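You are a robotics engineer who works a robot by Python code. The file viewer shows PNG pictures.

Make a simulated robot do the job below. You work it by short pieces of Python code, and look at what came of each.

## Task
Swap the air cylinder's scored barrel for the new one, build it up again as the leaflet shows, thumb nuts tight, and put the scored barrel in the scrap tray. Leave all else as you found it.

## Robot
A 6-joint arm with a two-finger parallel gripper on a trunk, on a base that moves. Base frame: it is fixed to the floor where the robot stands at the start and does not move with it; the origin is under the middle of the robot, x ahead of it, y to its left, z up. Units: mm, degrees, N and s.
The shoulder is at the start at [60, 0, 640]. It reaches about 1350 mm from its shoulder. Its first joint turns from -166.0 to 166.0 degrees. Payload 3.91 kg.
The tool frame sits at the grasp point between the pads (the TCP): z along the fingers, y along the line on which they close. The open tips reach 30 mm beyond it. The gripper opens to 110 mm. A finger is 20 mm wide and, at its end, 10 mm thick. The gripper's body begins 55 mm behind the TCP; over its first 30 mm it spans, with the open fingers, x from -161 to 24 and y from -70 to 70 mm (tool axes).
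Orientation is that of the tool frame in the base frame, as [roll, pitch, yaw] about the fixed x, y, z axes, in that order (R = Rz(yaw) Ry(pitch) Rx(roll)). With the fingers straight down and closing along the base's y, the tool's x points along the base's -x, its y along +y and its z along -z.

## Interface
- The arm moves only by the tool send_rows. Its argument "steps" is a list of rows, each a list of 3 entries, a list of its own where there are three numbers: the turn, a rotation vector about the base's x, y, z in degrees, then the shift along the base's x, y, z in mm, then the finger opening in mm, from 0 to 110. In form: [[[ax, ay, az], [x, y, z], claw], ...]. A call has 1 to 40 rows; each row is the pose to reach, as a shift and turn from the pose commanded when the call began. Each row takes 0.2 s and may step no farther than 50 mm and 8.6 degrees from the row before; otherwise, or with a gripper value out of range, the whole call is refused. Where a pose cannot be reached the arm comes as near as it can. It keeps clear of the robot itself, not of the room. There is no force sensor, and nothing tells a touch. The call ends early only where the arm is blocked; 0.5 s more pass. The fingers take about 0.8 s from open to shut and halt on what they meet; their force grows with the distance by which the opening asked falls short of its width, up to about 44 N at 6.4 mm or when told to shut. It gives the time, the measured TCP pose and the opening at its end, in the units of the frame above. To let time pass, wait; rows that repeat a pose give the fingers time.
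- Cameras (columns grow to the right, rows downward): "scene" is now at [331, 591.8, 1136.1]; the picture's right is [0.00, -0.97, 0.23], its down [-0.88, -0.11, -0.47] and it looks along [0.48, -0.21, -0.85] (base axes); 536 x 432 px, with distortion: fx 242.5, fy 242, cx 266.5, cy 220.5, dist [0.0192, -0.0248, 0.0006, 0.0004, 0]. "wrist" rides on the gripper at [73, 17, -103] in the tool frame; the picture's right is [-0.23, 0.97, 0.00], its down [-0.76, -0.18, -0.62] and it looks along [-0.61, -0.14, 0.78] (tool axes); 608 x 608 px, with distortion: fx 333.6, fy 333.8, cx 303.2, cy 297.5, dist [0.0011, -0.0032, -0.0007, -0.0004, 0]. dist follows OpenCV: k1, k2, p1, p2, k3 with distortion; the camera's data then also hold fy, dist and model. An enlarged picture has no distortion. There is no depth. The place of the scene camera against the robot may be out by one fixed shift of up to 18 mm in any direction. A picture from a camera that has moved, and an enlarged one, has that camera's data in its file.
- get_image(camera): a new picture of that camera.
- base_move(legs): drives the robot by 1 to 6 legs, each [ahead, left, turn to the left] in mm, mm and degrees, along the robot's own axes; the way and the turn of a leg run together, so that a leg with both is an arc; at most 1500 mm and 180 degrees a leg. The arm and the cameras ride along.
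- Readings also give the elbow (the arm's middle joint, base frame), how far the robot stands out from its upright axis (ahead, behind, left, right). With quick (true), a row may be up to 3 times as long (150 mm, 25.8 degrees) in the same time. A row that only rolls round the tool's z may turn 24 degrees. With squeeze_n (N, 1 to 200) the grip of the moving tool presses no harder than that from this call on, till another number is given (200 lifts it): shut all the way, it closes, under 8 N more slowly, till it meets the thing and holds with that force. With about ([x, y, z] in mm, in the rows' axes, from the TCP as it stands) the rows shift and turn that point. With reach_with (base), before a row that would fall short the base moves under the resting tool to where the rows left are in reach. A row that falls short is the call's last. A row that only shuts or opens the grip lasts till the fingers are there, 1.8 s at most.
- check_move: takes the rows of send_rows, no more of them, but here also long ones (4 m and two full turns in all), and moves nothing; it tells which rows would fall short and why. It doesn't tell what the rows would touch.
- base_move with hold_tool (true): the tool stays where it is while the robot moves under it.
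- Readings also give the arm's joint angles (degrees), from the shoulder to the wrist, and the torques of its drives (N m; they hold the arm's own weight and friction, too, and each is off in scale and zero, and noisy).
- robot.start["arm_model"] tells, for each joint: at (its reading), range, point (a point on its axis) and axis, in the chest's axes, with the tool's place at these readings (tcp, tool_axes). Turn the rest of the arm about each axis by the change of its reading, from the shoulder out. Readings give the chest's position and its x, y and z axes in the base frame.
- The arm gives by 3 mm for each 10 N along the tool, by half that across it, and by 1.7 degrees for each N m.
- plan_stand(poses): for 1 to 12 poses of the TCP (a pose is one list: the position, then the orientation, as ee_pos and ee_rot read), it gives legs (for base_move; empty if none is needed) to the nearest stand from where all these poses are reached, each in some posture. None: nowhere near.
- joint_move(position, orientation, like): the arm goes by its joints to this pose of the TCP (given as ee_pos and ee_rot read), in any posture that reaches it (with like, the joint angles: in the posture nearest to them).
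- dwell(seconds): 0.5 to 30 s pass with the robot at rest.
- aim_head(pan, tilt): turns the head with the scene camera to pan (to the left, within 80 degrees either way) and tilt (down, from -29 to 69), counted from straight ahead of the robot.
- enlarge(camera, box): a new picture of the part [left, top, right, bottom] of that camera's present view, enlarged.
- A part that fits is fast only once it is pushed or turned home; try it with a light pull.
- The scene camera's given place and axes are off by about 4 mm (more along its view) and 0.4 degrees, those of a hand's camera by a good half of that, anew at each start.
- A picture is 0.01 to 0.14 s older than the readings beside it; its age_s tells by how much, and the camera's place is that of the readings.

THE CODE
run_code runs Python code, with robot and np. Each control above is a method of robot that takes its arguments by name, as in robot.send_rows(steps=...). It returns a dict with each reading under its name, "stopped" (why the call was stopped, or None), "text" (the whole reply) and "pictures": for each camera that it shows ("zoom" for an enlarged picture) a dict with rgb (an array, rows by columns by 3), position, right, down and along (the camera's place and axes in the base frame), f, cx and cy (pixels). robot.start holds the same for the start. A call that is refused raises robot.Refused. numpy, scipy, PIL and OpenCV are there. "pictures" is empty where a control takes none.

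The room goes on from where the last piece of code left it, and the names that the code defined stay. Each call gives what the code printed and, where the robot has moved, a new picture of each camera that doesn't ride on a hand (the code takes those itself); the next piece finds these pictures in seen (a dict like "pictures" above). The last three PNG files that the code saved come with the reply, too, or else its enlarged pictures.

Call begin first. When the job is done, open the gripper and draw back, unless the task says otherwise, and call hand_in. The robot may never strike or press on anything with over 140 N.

Request:
begin()

```text
The code runs in /workdir/runs/start0.
time: 0.0
ee_pos: [170.3, 611.5, 1088.5]
ee_rot: [180.0, -0.1, -179.9]
width: 110.2
joint angles: [-79.7, 2.6, 0.0, 85.5, 0.0, 91.8, 79.7]
joint torques: [-0.78, -27.95, -0.6, -22.9, -0.12, -0.14, -0.01]
elbow: [71.6, 69.2, 1231.7]
robot x, y, heading: [-4.5, -0.0, -0.1]
stands out: [335.0, 305.0, 681.0, 305.0]
chest position: [60.2, 1.9, 639.2]
chest axes: [[1.0, 0.0, -0.0014], [0.0, 1.0, -0.0023], [0.0014, 0.0023, 1.0]]
head pan, tilt: [-13.6, -28.6]
at 0 s; pictures: scene
```

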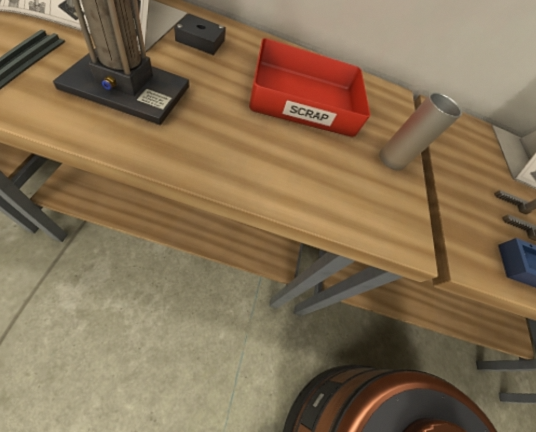

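```python
import json
def show(d):
    for k,v in d.items():
        if k=='pictures':
            for c,p in v.items():
                print(c,{kk:(vv if kk!='rgb' else vv.shape) for kk,vv in p.items()})
        else: print(k,':',v)
show(robot.start)
from PIL import Image
r=robot.get_image(camera='wrist'); show(r)
Image.fromarray(r['pictures']['wrist']['rgb']).save('w.png')
print([m for m in dir(robot) if not m.startswith('_')])
```

```text
stopped : None
text : time: 0.0
ee_pos: [170.3, 611.5, 1088.5]
ee_rot: [180.0, -0.1, -179.9]
width: 110.2
joint angles: [-79.7, 2.6, 0.0, 85.5, 0.0, 91.8, 79.7]
joint torques: [-0.78, -27.95, -0.6, -22.9, -0.12, -0.14, -0.01]
elbow: [71.6, 69.2, 1231.7]
robot x, y, heading: [-4.5, -0.0, -0.1]
stands out: [335.0, 305.0, 681.0, 305.0]
chest position: [60.2, 1.9, 639.2]
chest axes: [[1.0, 0.0, -0.0014], [0.0, 1.0, -0.0023], [0.0014, 0.0023, 1.0]]
head pan, tilt: [-13.6, -28.6]
time : 0.0
ee_pos : [170.3, 611.5, 1088.5]
ee_rot : [180.0, -0.1, -179.9]
width : 110.2
joint angles : [-79.7, 2.6, 0.0, 85.5, 0.0, 91.8, 79.7]
joint torques : [-0.78, -27.95, -0.6, -22.9, -0.12, -0.14, -0.01]
elbow : [71.6, 69.2, 1231.7]
robot x, y, heading : [-4.5, -0.0, -0.1]
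stands out : [335.0, 305.0, 681.0, 305.0]
chest position : [60.2, 1.9, 639.2]
chest axes : [[1.0, 0.0, -0.0014], [0.0, 1.0, -0.0023], [0.0014, 0.0023, 1.0]]
head pan, tilt : [-13.6, -28.6]
scene {'position': array([ 331. ,  591.8, 1136.1]), 'right': array([ 4.000e-04, -9.722e-01,  2.342e-01]), 'down': array([-0.878 , -0.1125, -0.4653]), 'along': array([ 0.4787, -0.2054, -0.8536]), 'f': 242.5, 'cx': 266.5, 'cy': 220.5, 'fy': 242.0, 'dist': array([ 0.0192, -0.0248,  0.0006,  0.0004,  0.    ]), 'model': 'radial', 'age_s': 0.047, 'rgb': (432, 536, 3)}
wrist {'position': array([ 100.7,  628.3, 1191.5]), 'right': array([0.2264, 0.974 , 0.001 ]), 'down': array([ 0.7624, -0.1778,  0.6223]), 'along': array([ 0.6062, -0.1401, -0.7828]), 'f': 333.6, 'cx': 303.2, 'cy': 297.5, 'fy': 333.8, 'dist': array([ 0.0011, -0.0032, -0.0007, -0.0004,  0.    ]), 'model': 'radial', 'age_s': 0.046, 'rgb': (608, 608, 3)}
arm_model : {'at': [-79.75, 2.58, 0.0, 85.47, 0.01, 91.76, 79.73], 'range': [[-164.0, 164.0], [-84.0, 118.0], [0.0, 0.0], [2.0, 147.0], [-164.0, 164.0], [-115.0, 115.0], [-172.0, 172.0]], 'point': [[-0.7, -1.1, -149.4], [-0.9, -1.4, 0.6], [0.3, 6.0, 178.3], [11.3, 69.0, 590.9], [42.1, 239.5, 643.5], [108.3, 605.4, 657.0], [108.4, 605.8, 587.0]], 'axis': [[0.0014, 0.0023, -1.0], [-0.984, 0.178, -0.0009], [0.0, 0.0, 0.0], [-0.984, 0.178, -0.0009], [0.1779, 0.9834, 0.0364], [-0.984, 0.178, -0.0008], [0.0018, 0.0054, -1.0]], 'slides': [False, False, False, False, False, False, False], 'tcp': [108.7, 606.5, 452.0], 'tool_axes': [[-1.0, -0.0002, -0.0018], [-0.0002, 1.0, 0.0054], [0.0018, 0.0054, -1.0]]}
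stopped : None
text : taken
taken : 
wrist {'position': array([ 100.7,  628.3, 1191.5]), 'right': array([0.2264, 0.974 , 0.001 ]), 'down': array([ 0.7624, -0.1778,  0.6223]), 'along': array([ 0.6062, -0.1401, -0.7828]), 'f': 333.6, 'cx': 303.2, 'cy': 297.5, 'fy': 333.8, 'dist': array([ 0.0011, -0.0032, -0.0007, -0.0004,  0.    ]), 'model': 'radial', 'age_s': 0.046, 'rgb': (608, 608, 3)}
['Refused', 'start']
at 0 s; pictures: w.png
```

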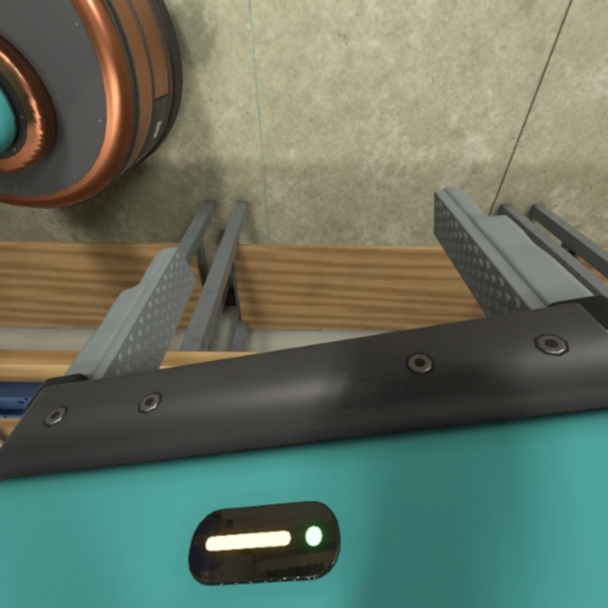

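```python
r=robot.aim_head(pan=0,tilt=0); show(r)
```

```text
stopped : None
text : time: 1.3
ee_pos: [170.4, 611.6, 1088.2]
ee_rot: [-179.9, -0.1, -179.9]
width: 110.2
joint angles: [-79.7, 2.6, 0.0, 85.5, 0.1, 91.8, 79.7]
joint torques: [0.07, -27.69, -0.02, -23.2, 0.03, 0.02, -0.02]
elbow: [71.6, 69.2, 1231.7]
robot x, y, heading: [-4.5, -0.0, -0.1]
stands out: [305.0, 305.0, 682.0, 305.0]
chest position: [60.2, 1.9, 639.2]
chest axes: [[1.0, 0.0, -0.0014], [0.0, 1.0, -0.0023], [0.0014, 0.0023, 1.0]]
head pan, tilt: [-0.1, -0.1]
time : 1.3
ee_pos : [170.4, 611.6, 1088.2]
ee_rot : [-179.9, -0.1, -179.9]
width : 110.2
joint angles : [-79.7, 2.6, 0.0, 85.5, 0.1, 91.8, 79.7]
joint torques : [0.07, -27.69, -0.02, -23.2, 0.03, 0.02, -0.02]
elbow : [71.6, 69.2, 1231.7]
robot x, y, heading : [-4.5, -0.0, -0.1]
stands out : [305.0, 305.0, 682.0, 305.0]
chest position : [60.2, 1.9, 639.2]
chest axes : [[1.0, 0.0, -0.0014], [0.0, 1.0, -0.0023], [0.0014, 0.0023, 1.0]]
head pan, tilt : [-0.1, -0.1]
at 1 s; pictures: scene
```

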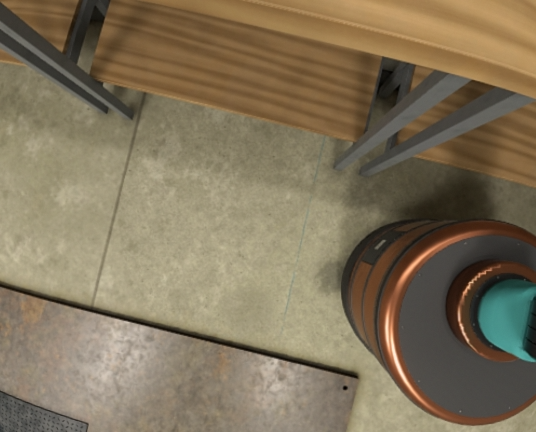

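```python
def cam(p): print({kk:(np.round(vv,3) if isinstance(vv,np.ndarray) else vv) for kk,vv in p.items() if kk!='rgb'})
cam(seen['scene'])
for pan,tilt in [(0,-29),(40,-29),(0,40)]:
    r=robot.aim_head(pan=pan,tilt=tilt)
    p=robot.get_image(camera='scene')['pictures']['scene']; print(pan,tilt); cam(p)
    Image.fromarray(p['rgb']).save(f's_{pan}_{tilt}.png')
```

```text
{'position': array([ 282. ,  611.4, 1108.1]), 'right': array([ 0.   , -1.   ,  0.002]), 'down': array([-1., -0.,  0.]), 'along': array([ 0.   , -0.002, -1.   ]), 'f': 242.5, 'cx': 266.5, 'cy': 220.5, 'fy': 242.0, 'dist': array([ 0.019, -0.025,  0.001,  0.   ,  0.   ]), 'model': 'radial', 'age_s': 0.043}
0 -29
{'position': array([ 331. ,  611.5, 1133.1]), 'right': array([ 0.   , -1.   ,  0.001]), 'down': array([-0.879, -0.001, -0.476]), 'along': array([ 0.476, -0.001, -0.879]), 'f': 242.5, 'cx': 266.5, 'cy': 220.5, 'fy': 242.0, 'dist': array([ 0.019, -0.025,  0.001,  0.   ,  0.   ]), 'model': 'radial', 'age_s': 0.04}
40 -29
{'position': array([ 331.1,  665.6, 1152.9]), 'right': array([-0.001, -0.766, -0.643]), 'down': array([-0.879,  0.308, -0.365]), 'along': array([ 0.478,  0.565, -0.673]), 'f': 242.5, 'cx': 266.5, 'cy': 220.5, 'fy': 242.0, 'dist': array([ 0.019, -0.025,  0.001,  0.   ,  0.   ]), 'model': 'radial', 'age_s': 0.043}
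0 40
{'position': array([ 224.4,  622.9, 1110.7]), 'right': array([ 0.   , -0.994, -0.105]), 'down': array([-0.868, -0.052,  0.494]), 'along': array([-0.496,  0.091, -0.863]), 'f': 242.5, 'cx': 266.5, 'cy': 220.5, 'fy': 242.0, 'dist': array([ 0.019, -0.025,  0.001,  0.   ,  0.   ]), 'model': 'radial', 'age_s': 0.023}
at 6 s; pictures: scene, s_0_-29.png, s_40_-29.png, s_0_40.png
```

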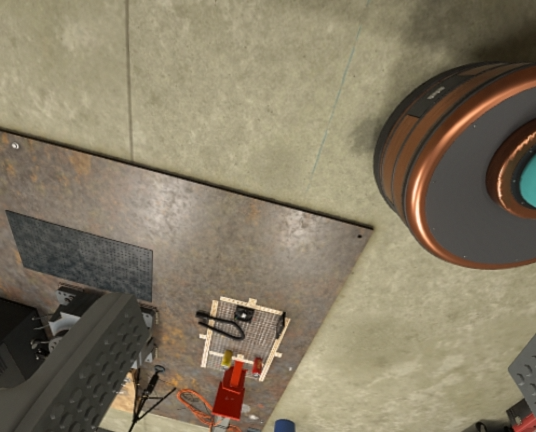

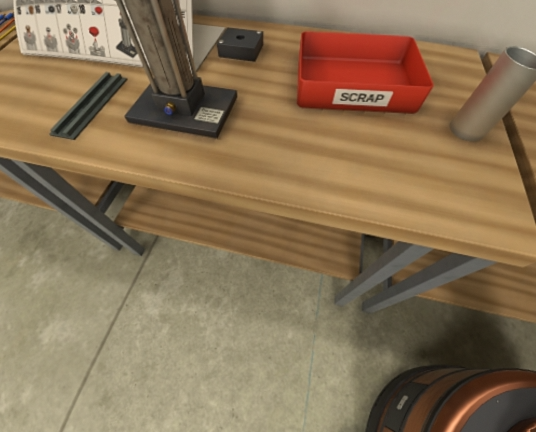

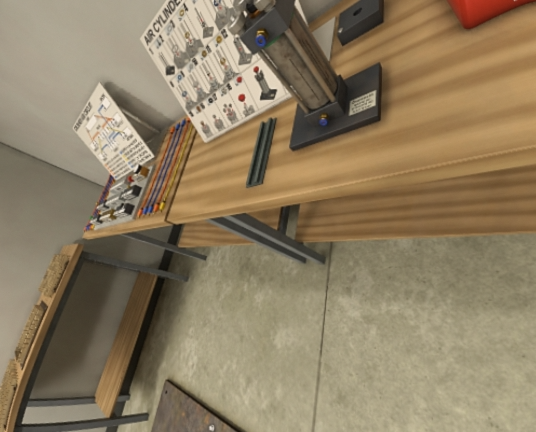

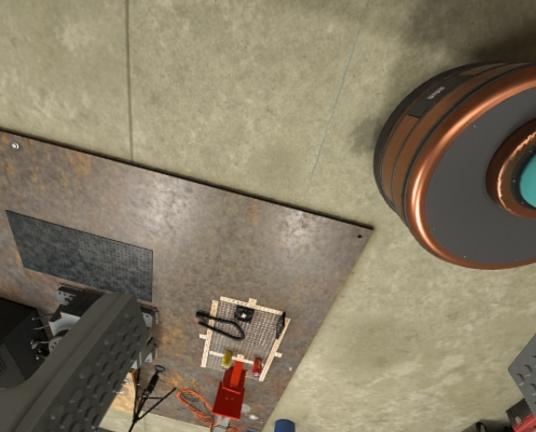

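```python
import cv2, time
from scipy.spatial.transform import Rotation as Rot
np.set_printoptions(precision=2, suppress=True, linewidth=150)
def RPY(r): return Rot.from_euler('xyz', r, degrees=True)
S={'p':np.array([170.3,611.5,1088.5]),'R':RPY([180,0,180]),'w':110.0,'last':None}
def rd(r,pr=True):
    S['last']=r
    if pr: print('t',r['time'],'pos',r['ee_pos'],'rot',r['ee_rot'],'w',r['width'],'stopped',r['stopped'],'q',r['joint angles'])
    return r
def sync(r=None):
    r=r or S['last']
    S['p']=np.array(r['ee_pos'],float); S['R']=RPY(r['ee_rot'])
def mkrows(way,step=40,astep=7.5):
    # way: list of (p,R,w) absolute; returns relative rows
    rows=[];p0,R0=S['p'],S['R'];pc,Rc,wc=S['p'],S['R'],S['w']
    for (p,R,w) in way:
        p=pc if p is None else np.array(p,float); R=Rc if R is None else R; w=wc if w is None else w
        rv=(R*Rc.inv()).as_rotvec()
        n=max(1,int(np.ceil(np.linalg.norm(p-pc)/step-1e-9)),int(np.ceil(np.degrees(np.linalg.norm(rv))/astep-1e-9)))
        for i in range(1,n+1):
            Ri=Rot.from_rotvec(rv*i/n)*Rc; pi=pc+(p-pc)*i/n
            rows.append((pi,Ri,w))
        pc,Rc,wc=p,R,w
    return rows
def rel(rows):
    return [[np.degrees((R*S['R'].inv()).as_rotvec()).tolist(),(p-S['p']).tolist(),float(w)] for p,R,w in rows]
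def send(rows,pr=True,**kw):
    r=None
    for i in range(0,len(rows),40):
        ch=rows[i:i+40]
        r=robot.send_rows(steps=rel(ch),**kw)
        S['p'],S['R'],S['w']=ch[-1]
        S['last']=r
        if r['stopped']:
            print('STOPPED',r['text']); sync(r); break
    return rd(r,pr)
def go(p=None,R=None,w=None,step=40,astep=7.5,pr=True,**kw):
    return send(mkrows([(p,R,w)],step,astep),pr,**kw)
def chk(way):
    rows=[(np.array(p,float),R,S['w']) for p,R in way]
    r=robot.check_move(steps=rel(rows)); print(r['text']); return r
def pic(c='scene',name=None):
    p=robot.get_image(camera=c)['pictures'][c]
    if name: Image.fromarray(p['rgb']).save(name)
    return p
def zoom(c,box,name=None):
    p=robot.enlarge(camera=c,box=[int(b) for b in box])['pictures']['zoom']
    if name: Image.fromarray(p['rgb']).save(name)
    return p
def KD(p):
    K=np.array([[p['f'],0,p['cx']],[0,p.get('fy',p['f']),p['cy']],[0,0,1.]]); D=np.array(p.get('dist',np.zeros(5)),float); return K,D
def ray(p,uv):
    K,D=KD(p)
    x,y=cv2.undistortPoints(np.array([[uv]],float),K,D)[0,0]
    d=x*np.array(p['right'])+y*np.array(p['down'])+np.array(p['along'])
    return np.array(p['position'],float),d/np.linalg.norm(d)
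def onz(p,uv,z):
    o,d=ray(p,uv); return o+d*(z-o[2])/d[2]
def proj(p,X):
    K,D=KD(p); X=np.atleast_2d(np.array(X,float))-p['position']
    c=np.stack([X@p['right'],X@p['down'],X@p['along']],1)
    return cv2.projectPoints(c,np.zeros(3),np.zeros(3),K,D)[0][:,0]
def tri(obs):
    A=np.zeros((3,3));b=np.zeros(3);rs=[ray(p,uv) for p,uv in obs]
    for o,d in rs:
        M=np.eye(3)-np.outer(d,d);A+=M;b+=M@o
    X=np.linalg.solve(A,b)
    return X,[round(float(np.linalg.norm(np.cross(X-o,d))),1) for o,d in rs]
def DOWN(yaw=0,pitch=0):
    # fingers down, yaw about z; pitch>0 tips fingers toward the head side (forward)
    return Rot.from_euler('z',yaw,degrees=True)*Rot.from_euler('y',-pitch,degrees=True)*RPY([180,0,180])
r=robot.aim_head(pan=0,tilt=-29); print(r['head pan, tilt'])
P0=pic('scene','p0.png')
go([170,611,1300],DOWN(0,25))
P1=pic('scene','p1.png'); cam(P1)
```

```text
[0.0, -28.7]
t 9.7 pos [174.6, 609.3, 1295.5] rot [-180.0, 24.8, -179.9] w 110.2 stopped None q [-87.5, 7.5, 0.0, 58.8, -26.5, 110.2, 77.4]
{'position': array([ 299.3,  609. , 1404.4]), 'right': array([ 0., -1.,  0.]), 'down': array([-0.59, -0.  , -0.8 ]), 'along': array([ 0.8 ,  0.  , -0.59]), 'f': 242.5, 'cx': 266.5, 'cy': 220.5, 'fy': 242.0, 'dist': array([ 0.02, -0.03,  0.  ,  0.  ,  0.  ]), 'model': 'radial', 'age_s': 0.034}
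at 10 s; pictures: scene, p0.png, p1.png
```

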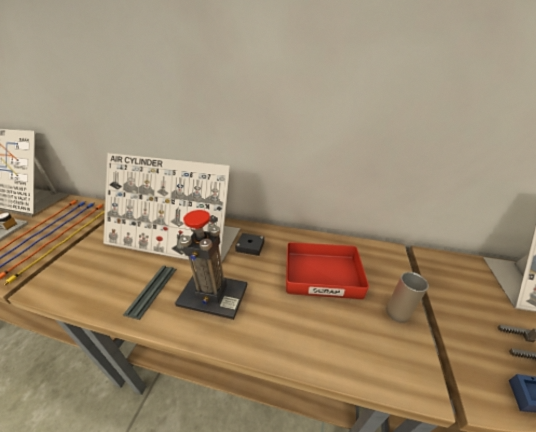

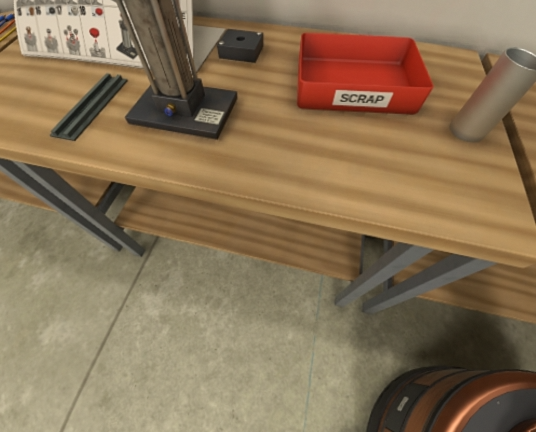

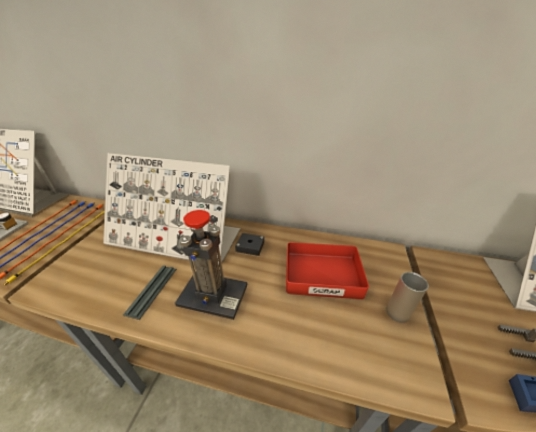

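```python
z=zoom('scene',[98,140,238,270],'z1.png'); cam(z); print(z['rgb'].shape)
z=zoom('scene',[160,200,280,325],'z2.png')
for a,b in [((217,137),(233,318)),((125,121),(176,305)),((298,106),(286,292)),((417,113),(365,298)),((51,135),(124,315)),((219,57),(236,251))]:
    print(tri([(P0,a),(P1,b)]))
print(rd(robot.dwell(seconds=0.5)) and '')
```

```text
{'position': array([ 299.3,  609. , 1404.4]), 'right': array([ 0., -1.,  0.]), 'down': array([-0.59, -0.  , -0.8 ]), 'along': array([ 0.8 ,  0.  , -0.59]), 'f': 808.2, 'cx': 595.7, 'cy': 268.7, 'age_s': 0.034}
(434, 536, 3)
(array([638.19, 691.52, 853.17]), [0.0, 0.0])
(array([666.96, 841.33, 862.07]), [2.6, 2.6])
(array([715.9 , 555.69, 852.67]), [0.0, 0.0])
(array([701.12, 346.05, 849.19]), [1.5, 1.5])
(array([645.81, 965.39, 852.28]), [0.9, 0.9])
(array([879.9 , 710.5 , 849.01]), [1.2, 1.2])
t 10.2 pos [173.8, 607.5, 1296.6] rot [-180.0, 24.8, -179.9] w 110.2 stopped None q [-87.6, 7.4, 0.0, 58.8, -26.6, 110.3, 77.4]
at 10 s; pictures: scene, z1.png, z2.png
```

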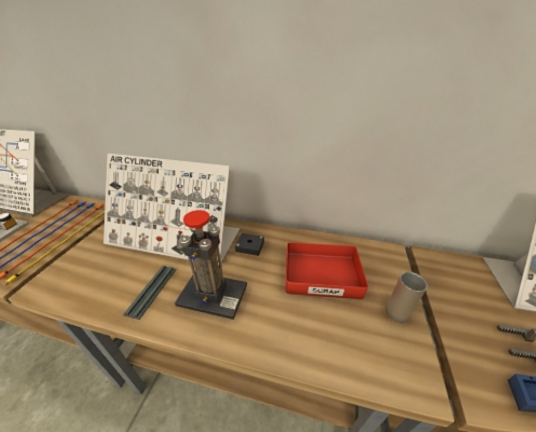

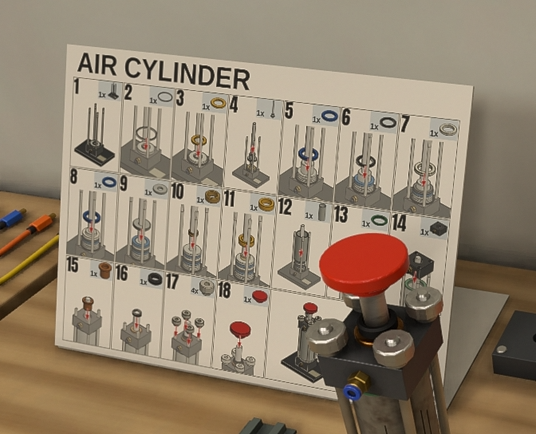

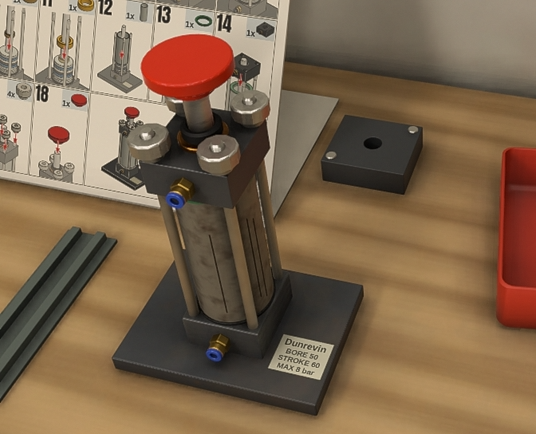

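```python
for n,uv in dict(edgeL=(9,299),edgeR=(456,424),backR=(409,247),backL=(110,203),plateFL=(176,305),plateFR=(233,318),plateBR=(247,287),barrel=(400,313),trayFL=(286,292),trayFR=(365,298),block=(236,251),railF=(131,317),railB=(169,267),leafL=(104,244),leafR=(222,258)).items():
    print(n,onz(P1,uv,850))
print(robot.start['arm_model'])
```

```text
edgeL [ 689.87 1304.42  850.  ]
edgeR [426.98 264.5  850.  ]
backR [900.51 133.57 850.  ]
backL [1171.27 1272.87  850.  ]
plateFL [676.93 844.5  850.  ]
plateFR [640.14 691.98 850.  ]
plateBR [734.44 663.47 850.  ]
barrel [655.28 271.37 850.  ]
trayFL [717.91 555.42 850.  ]
trayFR [699.58 345.34 850.  ]
block [879.12 709.12 850.  ]
railF [642.61 946.27 850.  ]
railB [808.99 905.62 850.  ]
leafL [ 912.78 1159.11  850.  ]
leafR [847.14 750.24 850.  ]
{'at': [-79.75, 2.58, 0.0, 85.47, 0.01, 91.76, 79.73], 'range': [[-164.0, 164.0], [-84.0, 118.0], [0.0, 0.0], [2.0, 147.0], [-164.0, 164.0], [-115.0, 115.0], [-172.0, 172.0]], 'point': [[-0.7, -1.1, -149.4], [-0.9, -1.4, 0.6], [0.3, 6.0, 178.3], [11.3, 69.0, 590.9], [42.1, 239.5, 643.5], [108.3, 605.4, 657.0], [108.4, 605.8, 587.0]], 'axis': [[0.0014, 0.0023, -1.0], [-0.984, 0.178, -0.0009], [0.0, 0.0, 0.0], [-0.984, 0.178, -0.0009], [0.1779, 0.9834, 0.0364], [-0.984, 0.178, -0.0008], [0.0018, 0.0054, -1.0]], 'slides': [False, False, False, False, False, False, False], 'tcp': [108.7, 606.5, 452.0], 'tool_axes': [[-1.0, -0.0002, -0.0018], [-0.0002, 1.0, 0.0054], [0.0018, 0.0054, -1.0]]}
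at 10 s; pictures: none, as the robot has not moved
```

```python
r=robot.base_move(legs=[[0,0,-14.1],[-70,0,0],[0,780,0]]); print(r['text']); rd(r); sync(r)
```

```text
time: 16.0
ee_pos: [450.1, 1326.7, 1297.0]
ee_rot: [-180.0, 24.8, 165.4]
width: 110.2
joint angles: [-87.6, 7.3, 0.0, 58.8, -26.6, 110.3, 77.4]
joint torques: [-0.82, -28.35, -0.29, -20.38, -0.41, -0.07, 0.05]
elbow: [221.7, 885.4, 1221.3]
robot x, y, heading: [131.0, 784.2, -14.6]
stands out: [305.0, 305.0, 677.0, 305.0]
chest position: [190.3, 768.5, 640.1]
chest axes: [[0.9676, -0.2525, -0.0011], [0.2525, 0.9676, -0.0023], [0.0016, 0.0019, 1.0]]
head pan, tilt: [0.0, -28.7]
t 16.0 pos [450.1, 1326.7, 1297.0] rot [-180.0, 24.8, 165.4] w 110.2 stopped None q [-87.6, 7.3, 0.0, 58.8, -26.6, 110.3, 77.4]
at 16 s; pictures: scene
```

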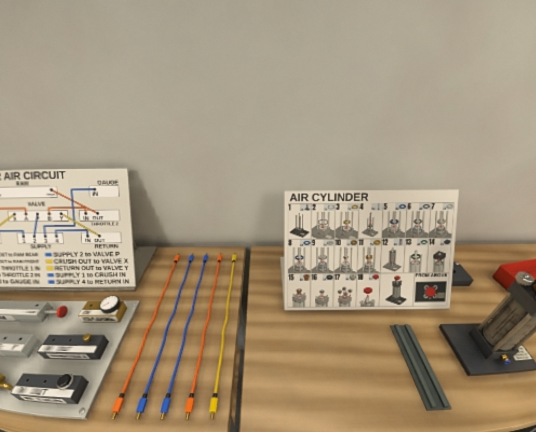

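```python
YB=-14.2
RB=Rot.from_euler('z',YB,degrees=True)
def B(u,v,z): return RB.apply([u,v,z])
def iB(X): return RB.inv().apply(X)
def D(yaw=0,pitch=0): return DOWN(YB+yaw,pitch)
print(iB(S['p']))
go(B(200,1150,1090),D(0,30))
rd(robot.dwell(seconds=0.5)); print(iB(S['last']['ee_pos']))
P2=pic('scene')
```

```text
[ 110.9  1396.58 1297.  ]
t 19.1 pos [477.1, 1064.9, 1089.3] rot [-179.8, 29.7, 166.0] w 110.2 stopped None q [-74.2, -21.4, 0.0, 110.0, -28.7, 83.3, 74.9]
t 19.6 pos [477.1, 1065.0, 1089.3] rot [-179.8, 29.7, 166.0] w 110.2 stopped None q [-74.2, -21.4, 0.0, 110.0, -28.7, 83.3, 74.9]
[ 201.27 1149.5  1089.3 ]
at 20 s; pictures: scene
```

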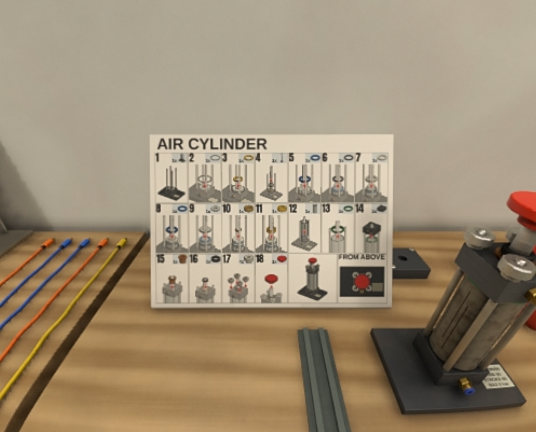

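```python
def mosaic(ims,name,cols=None):
    cols=cols or len(ims)
    h=max(i.shape[0] for i in ims);w=max(i.shape[1] for i in ims)
    rows=(len(ims)+cols-1)//cols
    M=np.zeros((h*rows,w*cols,3),np.uint8)
    for k,i in enumerate(ims): M[(k//cols)*h:(k//cols)*h+i.shape[0],(k%cols)*w:(k%cols)*w+i.shape[1]]=i
    Image.fromarray(M).save(name)
go(B(290,1150,1050),D(0,30))
P3=pic('scene','p3.png')
```

```text
t 20.8 pos [564.6, 1043.4, 1049.4] rot [-179.8, 29.6, 166.0] w 110.2 stopped None q [-62.0, -18.2, 0.0, 111.8, -27.1, 73.2, 66.3]
at 21 s; pictures: scene, p3.png
```

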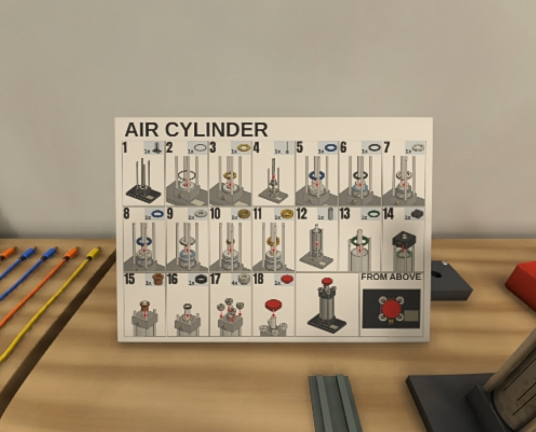

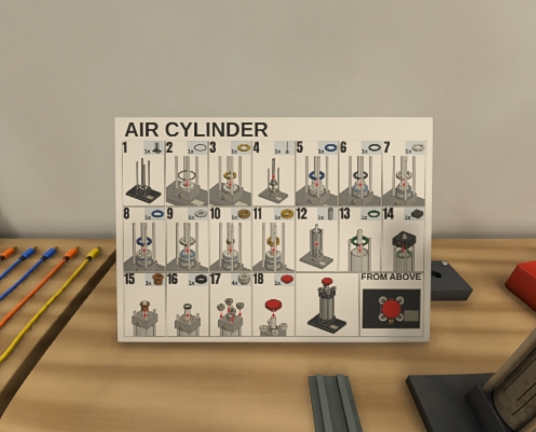

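```python
rowsY=[(139,209),(205,275),(270,340)]
for k,(t,b) in enumerate(rowsY):
    ims=[]
    for l in (120,207,294,350):
        z=zoom('scene',[l,t,l+88,b]); ims.append(z['rgb'])
    print([i.shape for i in ims])
    mosaic(ims,f'row{k}.png',2)
```

```text
[(434, 536, 3), (434, 536, 3), (434, 536, 3), (434, 536, 3)]
[(434, 536, 3), (434, 536, 3), (434, 536, 3), (434, 536, 3)]
[(434, 536, 3), (434, 536, 3), (434, 536, 3), (434, 536, 3)]
at 21 s; pictures: row0.png, row1.png, row2.png
```

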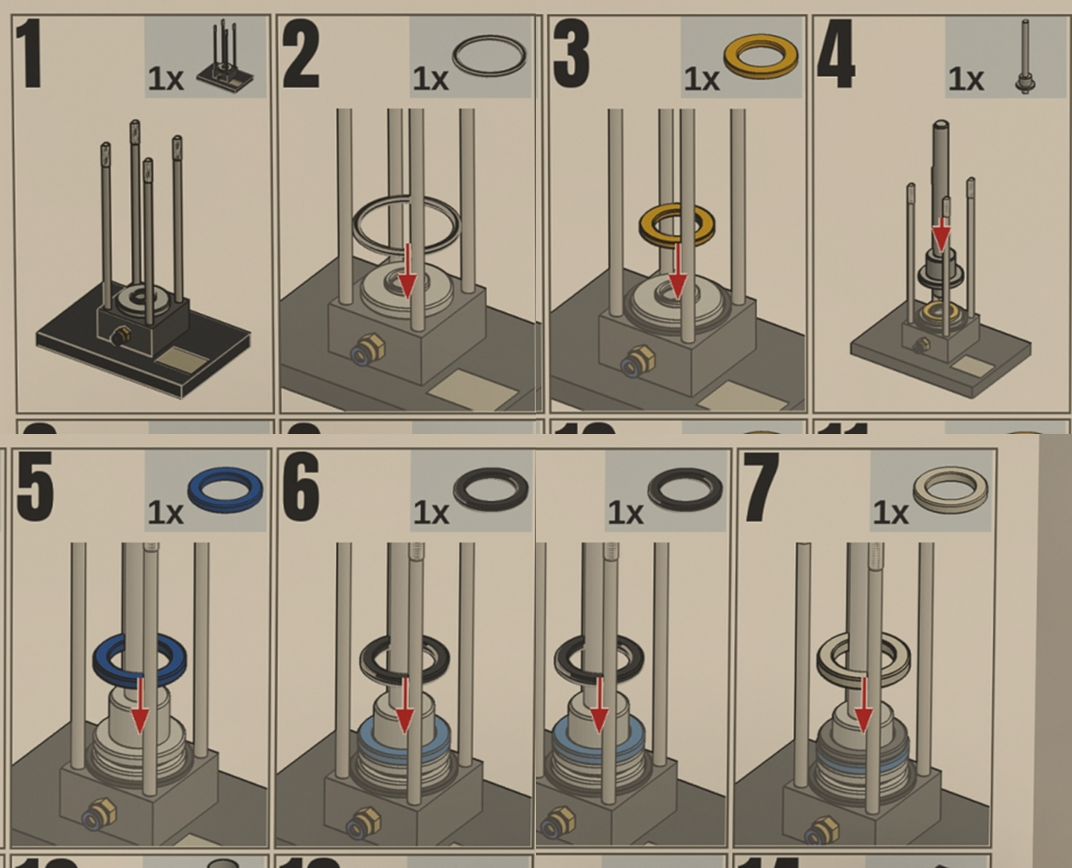

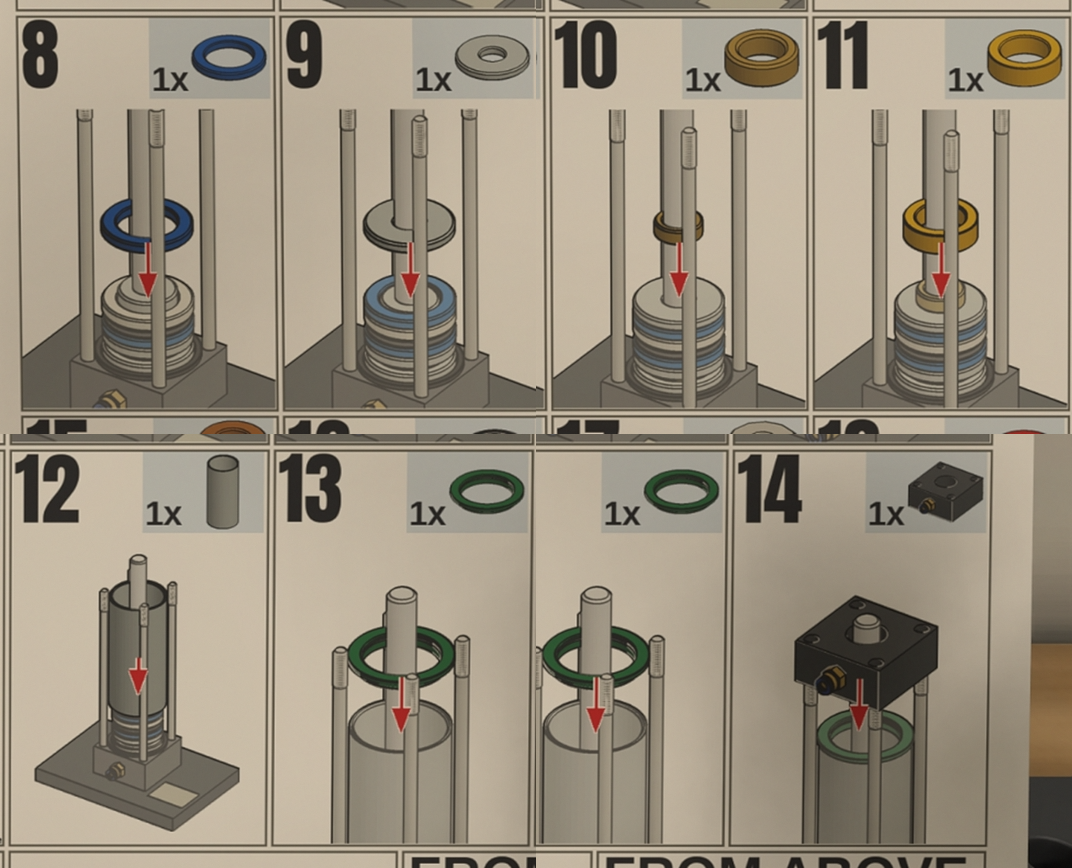

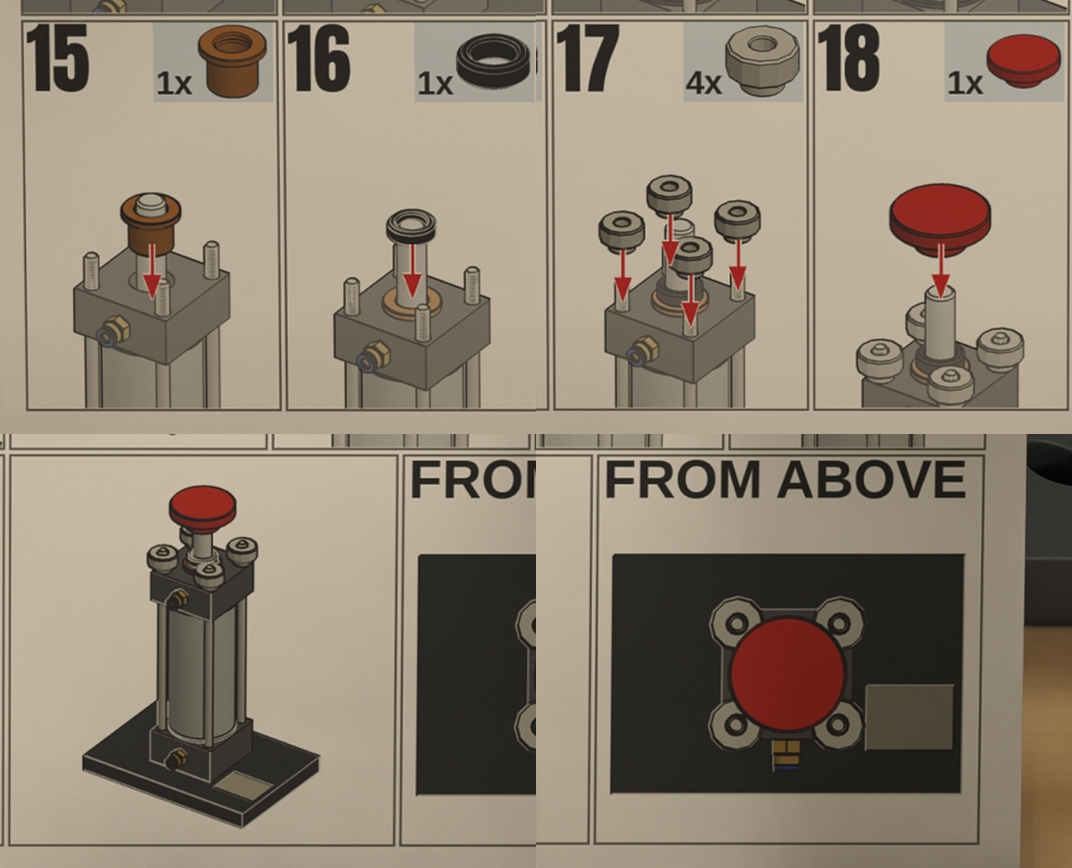

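```python
go(B(200,1150,1060),D(0,30),pr=False)
go(B(170,904,1060),D(0,40))
rd(robot.dwell(seconds=0.5))
P4=pic('scene','p4.png')
```

```text
t 24.2 pos [387.2, 831.7, 1060.8] rot [179.7, 39.8, 165.7] w 110.2 stopped None q [-68.9, -47.8, 0.0, 127.2, -36.7, 84.6, 66.6]
t 24.7 pos [387.6, 831.5, 1061.2] rot [179.8, 39.8, 165.7] w 110.2 stopped None q [-68.7, -47.8, 0.0, 127.2, -36.6, 84.6, 66.5]
at 25 s; pictures: scene, p4.png
```

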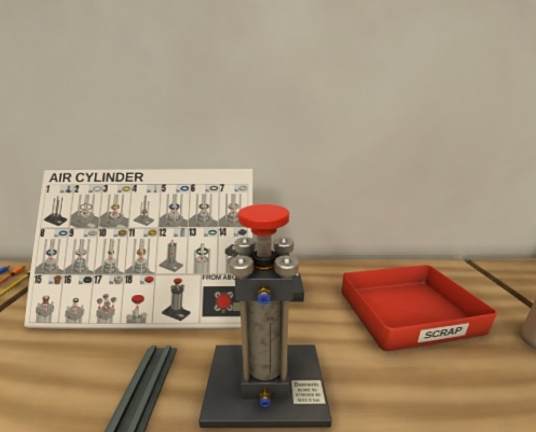

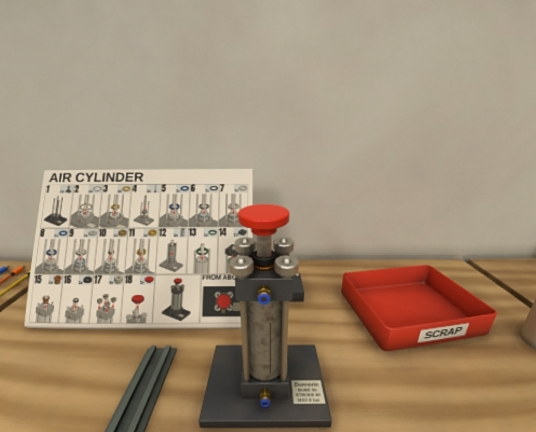

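```python
Z4=zoom('scene',[205,198,325,310],'z4.png')
go(B(220,904,950),D(0,50))
rd(robot.dwell(seconds=0.5))
P5=pic('scene','p5.png'); print(iB(P5['position']))
```

```text
t 26.9 pos [434.9, 821.9, 950.8] rot [179.8, 49.9, 165.6] w 110.2 stopped None q [-59.5, -48.8, 0.0, 141.7, -46.4, 64.8, 71.3]
t 27.4 pos [434.9, 822.0, 950.7] rot [179.8, 49.9, 165.6] w 110.2 stopped None q [-59.5, -48.7, 0.0, 141.7, -46.4, 64.8, 71.3]
[ 287.47  903.42 1102.8 ]
at 27 s; pictures: scene, z4.png, p5.png
```

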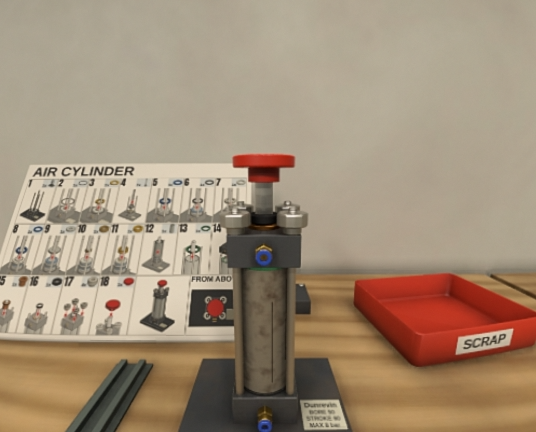

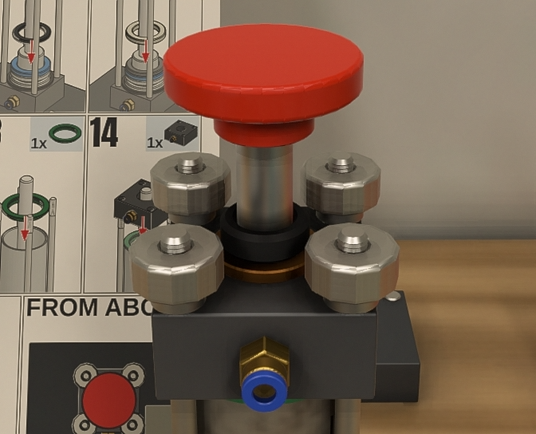

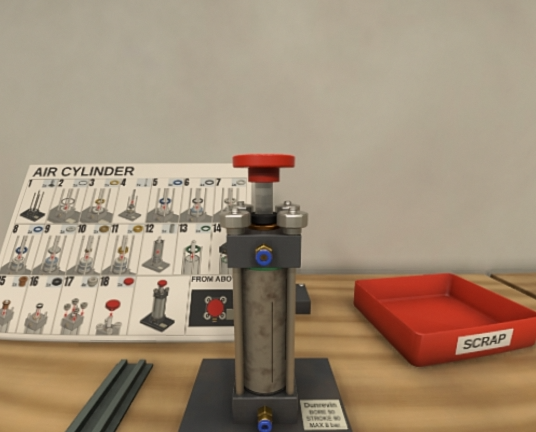

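```python
Z5=zoom('scene',[190,148,340,280],'z5.png')
Z5b=zoom('scene',[170,270,370,432],'z5b.png')
Z5c=zoom('scene',[219,195,309,275],'z5c.png')
```

```text
at 27 s; pictures: z5.png, z5b.png, z5c.png
```

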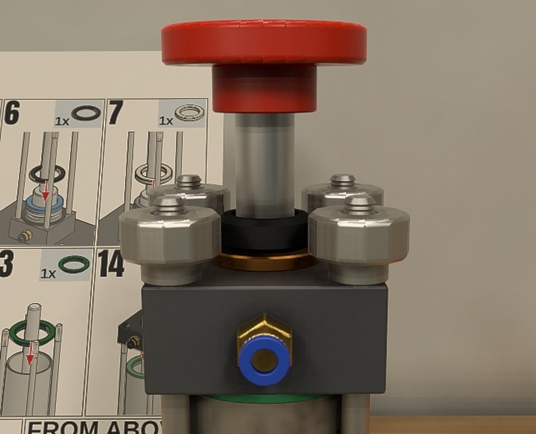

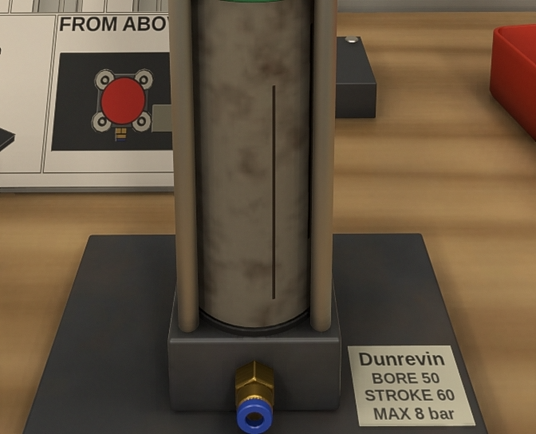

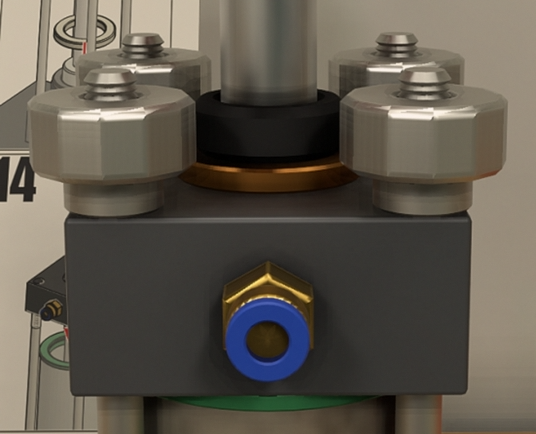

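```python
pts={'FL':((176,234),(168,199)),'FR':((352,234),(358,198)),'BL':((190,160),(188,177)),'BR':((341,160),(343,176)),'capTL':((153,316),(142,287)),'capTR':((375,315),(388,286)),'capBR':((374,397),(385,393)),'port':((264,392),(264,360))}
for n,(a,b) in pts.items():
    X,e=tri([(Z4,a),(Z5,b)]); print(n,iB(X),e)
def onu(p,uv,u):
    o,d=ray(p,uv); o=iB(o); d=iB(d); return o+d*(u-o[0])/d[0]
def onv(p,uv,v):
    o,d=ray(p,uv); o=iB(o); d=iB(d); return o+d*(v-o[1])/d[1]
def onzb(p,uv,z): return iB(onz(p,uv,z))
```

```text
FL [ 475.94  928.03 1074.3 ] [0.3, 0.3]
FR [ 475.7   882.63 1074.41] [0.3, 0.3]
BL [ 519.93  927.96 1074.13] [0.2, 0.2]
BR [ 519.32  882.5  1074.36] [0.2, 0.2]
capTL [ 468.13  933.85 1054.66] [0.2, 0.2]
capTR [ 468.49  876.34 1054.63] [0.0, 0.0]
capBR [ 470.02  875.79 1027.27] [0.3, 0.3]
port [ 454.82  905.17 1041.43] [0.2, 0.2]
at 27 s; pictures: none, as the robot has not moved
```

```python
for n,uv in dict(knobTL=(162,28),knobTR=(367,28),knobBL=(162,60),hubL=(213,108),hubR=(317,108),rodL=(236,160),rodR=(294,160),wipTL=(222,215),wipTR=(308,215)).items(): print(n,onu(Z5,uv,497.7))
for n,uv,u in [('wipTopFront',(267,107),486),('wipBotFront',(267,164),486),('bushTopFront',(267,172),481),('bushBotFront',(267,191),481),('bushL',(180,168),497.7),('nutL',(29,103),475.8),('nutR',(195,103),475.8),('nutBL',(30,165),475.8),('neckL',(64,205),475.8),('neckR',(164,205),475.8),('rodtipL',(84,80),475.8),('rodtipR',(138,80),475.8),('nutTopC',(112,97),475.8),('greenfront',(267,410),471)]: print(n,onu(Z5c,uv,u))
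for n,uv,u in [('barL',(200,200),497.7),('barR',(312,200),497.7),('barBot',(256,328),471),('baseTL',(168,338),468.5),('baseTR',(340,338),468.5),('baseBL',(172,410),468.5)]: print(n,onu(Z5b,uv,u))
go(B(220,904,1200),D(0,30),pr=False)
go(B(470,904,1200),D(0,0))
rd(robot.dwell(seconds=0.5))
W1=pic('wrist','w1.png')
```

```text
knobTL [ 497.7   931.51 1115.15]
knobTR [ 497.7   879.09 1115.02]
knobBL [ 497.7   931.75 1107.17]
hubL [ 497.7   918.82 1094.92]
hubR [ 497.7   891.71 1094.85]
rodL [ 497.7   912.99 1081.34]
rodR [ 497.7   897.67 1081.3 ]
wipTL [ 497.7   916.91 1066.62]
wipTR [ 497.7   893.88 1066.56]
wipTopFront [ 486.    905.51 1067.49]
wipBotFront [ 486.    905.55 1058.53]
bushTopFront [ 481.    905.51 1058.4 ]
bushBotFront [ 481.    905.52 1055.45]
bushL [ 497.7   919.95 1055.29]
nutL [ 475.8   940.02 1069.99]
nutR [ 475.8   915.88 1069.92]
nutBL [ 475.8   940.25 1060.75]
neckL [ 475.8   935.47 1054.68]
neckR [ 475.8   920.7  1054.64]
rodtipL [ 475.8   931.91 1073.35]
rodtipR [ 475.8   924.08 1073.33]
nutTopC [ 475.8   927.92 1070.84]
greenfront [ 471.    905.57 1024.37]
barL [497.7  925.36 934.88]
barR [497.7  883.85 934.73]
barBot [471.   904.63 906.77]
baseTL [468.5  934.13 905.56]
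baseTR [468.5  876.45 905.33]
baseBL [468.5  933.66 875.89]
t 32.2 pos [673.9, 761.5, 1198.1] rot [179.9, -0.1, 166.0] w 110.2 stopped None q [-13.9, -8.0, 0.0, 84.6, 0.1, 103.3, 13.4]
t 32.7 pos [676.2, 761.4, 1198.0] rot [179.9, -0.1, 166.0] w 110.2 stopped None q [-13.9, -8.1, 0.0, 84.7, 0.1, 103.3, 13.3]
at 33 s; pictures: scene, w1.png
```

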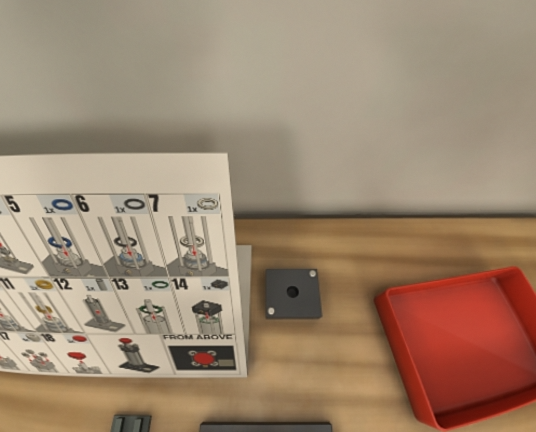

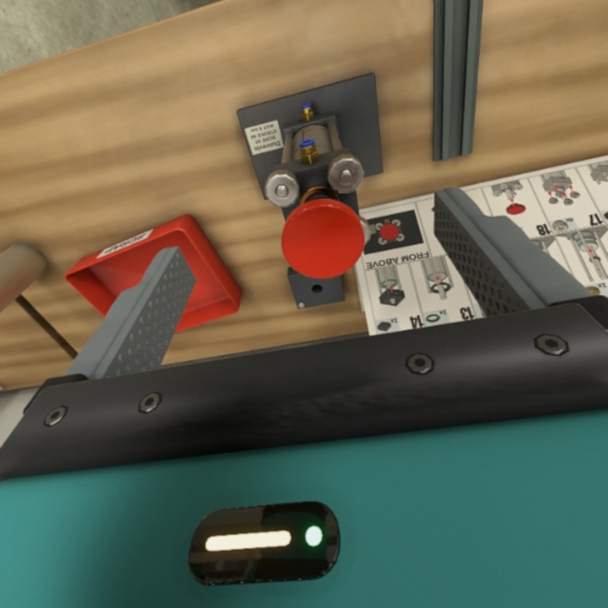

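```python
t0=time.time()
go(w=26)
W2=pic('wrist','w2.png')
r=robot.aim_head(pan=0,tilt=60); print(r['text'])
r=robot.dwell(seconds=1); print(r['head pan, tilt'])
H1=pic('scene'); cam(H1)
print(time.time()-t0)
```

```text
t 33.7 pos [676.6, 761.0, 1197.8] rot [180.0, -0.2, 166.0] w 25.7 stopped None q [-13.9, -8.0, 0.0, 84.7, 0.1, 103.4, 13.3]
time: 35.4
ee_pos: [676.6, 761.0, 1197.8]
ee_rot: [180.0, -0.2, 166.0]
width: 25.7
joint angles: [-13.9, -8.0, 0.0, 84.7, 0.1, 103.4, 13.3]
joint torques: [0.31, -15.18, -0.33, -21.42, 0.05, -0.09, 0.13]
elbow: [151.7, 769.2, 1232.4]
robot x, y, heading: [130.9, 784.0, -14.6]
stands out: [643.0, 305.0, 305.0, 305.0]
chest position: [190.4, 768.4, 639.2]
chest axes: [[0.9676, -0.2526, -0.0022], [0.2526, 0.9676, -0.0003], [0.0022, -0.0003, 1.0]]
head pan, tilt: [0.0, 30.9]
cut short: leg 1
[0.0, 30.9]
{'position': array([ 724.7,  749. , 1221.3]), 'right': array([-0.24, -0.97,  0.  ]), 'down': array([-0.83,  0.21,  0.52]), 'along': array([-0.5 ,  0.12, -0.86]), 'f': 242.5, 'cx': 266.5, 'cy': 220.5, 'fy': 242.0, 'dist': array([ 0.02, -0.03,  0.  ,  0.  ,  0.  ]), 'model': 'radial', 'age_s': 0.044}
4.078998804092407
at 36 s; pictures: scene, w2.png
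```

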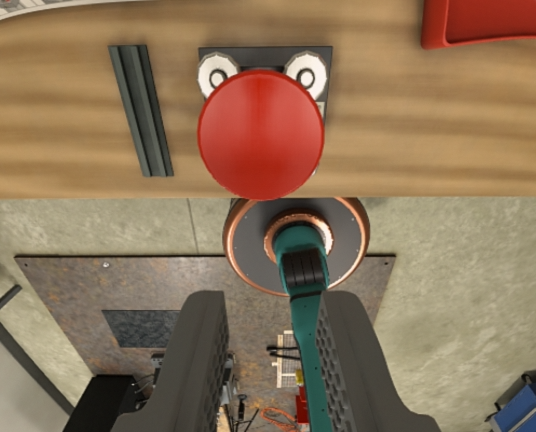

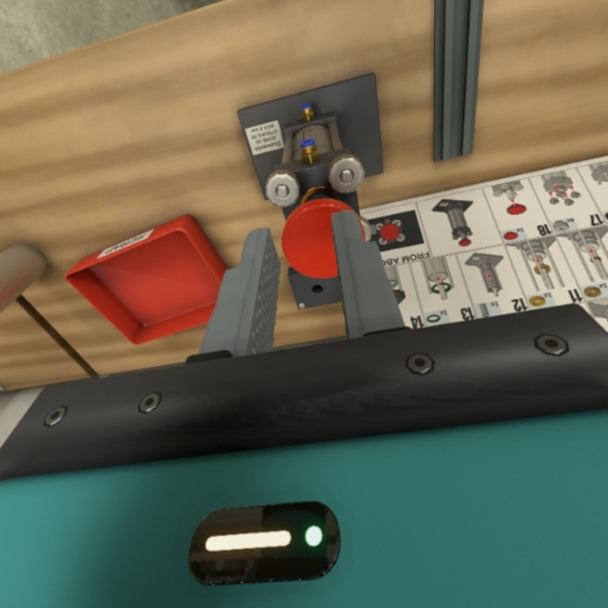

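```python
def toolpose(r=None):
    r=r or S['last']; return np.array(r['ee_pos'],float),RPY(r['ee_rot'])
def ontool(p,uv,ax,val,pose=None):
    t,R=pose or toolpose()
    o,d=ray(p,uv); o=R.inv().apply(o-t); d=R.inv().apply(d); return o+d*(val-o[ax])/d[ax]
for uv in [(224,292),(195,292),(186,300),(146,405),(130,416),(216,431),(323,292),(350,292),(360,300),(402,405),(418,416),(335,431)]:
    print(uv,ontool(H1,uv,0,-10))
for uv in [(268,229),(250,232),(241,265),(224,272),(201,352),(246,355),(333,212),(354,212),(364,240),(380,255),(403,326),(348,337)]:
    print(uv,ontool(W2,uv,0,10))
r=robot.aim_head(pan=0,tilt=26); print(r['head pan, tilt'],r['stopped'])
zoom('wrist',[180,190,420,380],'z1.png')
zoom('scene',[110,250,440,432],'z2.png');
```

```text
(224, 292) [-10.     9.02  12.77]
(195, 292) [-10.    15.17  12.79]
(186, 300) [-10.    16.47  10.66]
(146, 405) [-10.    16.84  -7.87]
(130, 416) [-10.    18.5   -9.23]
(216, 431) [-10.     6.55 -10.74]
(323, 292) [-10.   -11.97  12.76]
(350, 292) [-10.   -17.68  12.77]
(360, 300) [-10.   -19.09  10.64]
(402, 405) [-10.   -18.89  -7.91]
(418, 416) [-10.   -20.48  -9.28]
(335, 431) [-10.    -8.83 -10.76]
(268, 229) [ 10.   -13.75  31.17]
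(250, 232) [ 10.   -22.26  32.07]
(241, 265) [ 10.   -22.37   5.05]
(224, 272) [ 10.   -28.83   2.43]
(201, 352) [ 10.   -27.74 -38.52]
(246, 355) [ 10.   -13.62 -42.51]
(333, 212) [10.   15.67 34.05]
(354, 212) [10.   24.38 29.64]
(364, 240) [10.   25.13  5.09]
(380, 255) [10.   28.83 -6.76]
(403, 326) [ 10.    28.52 -41.28]
(348, 337) [ 10.    14.27 -41.99]
[0.0, 26.1] None
at 37 s; pictures: scene, z1.png, z2.png
```

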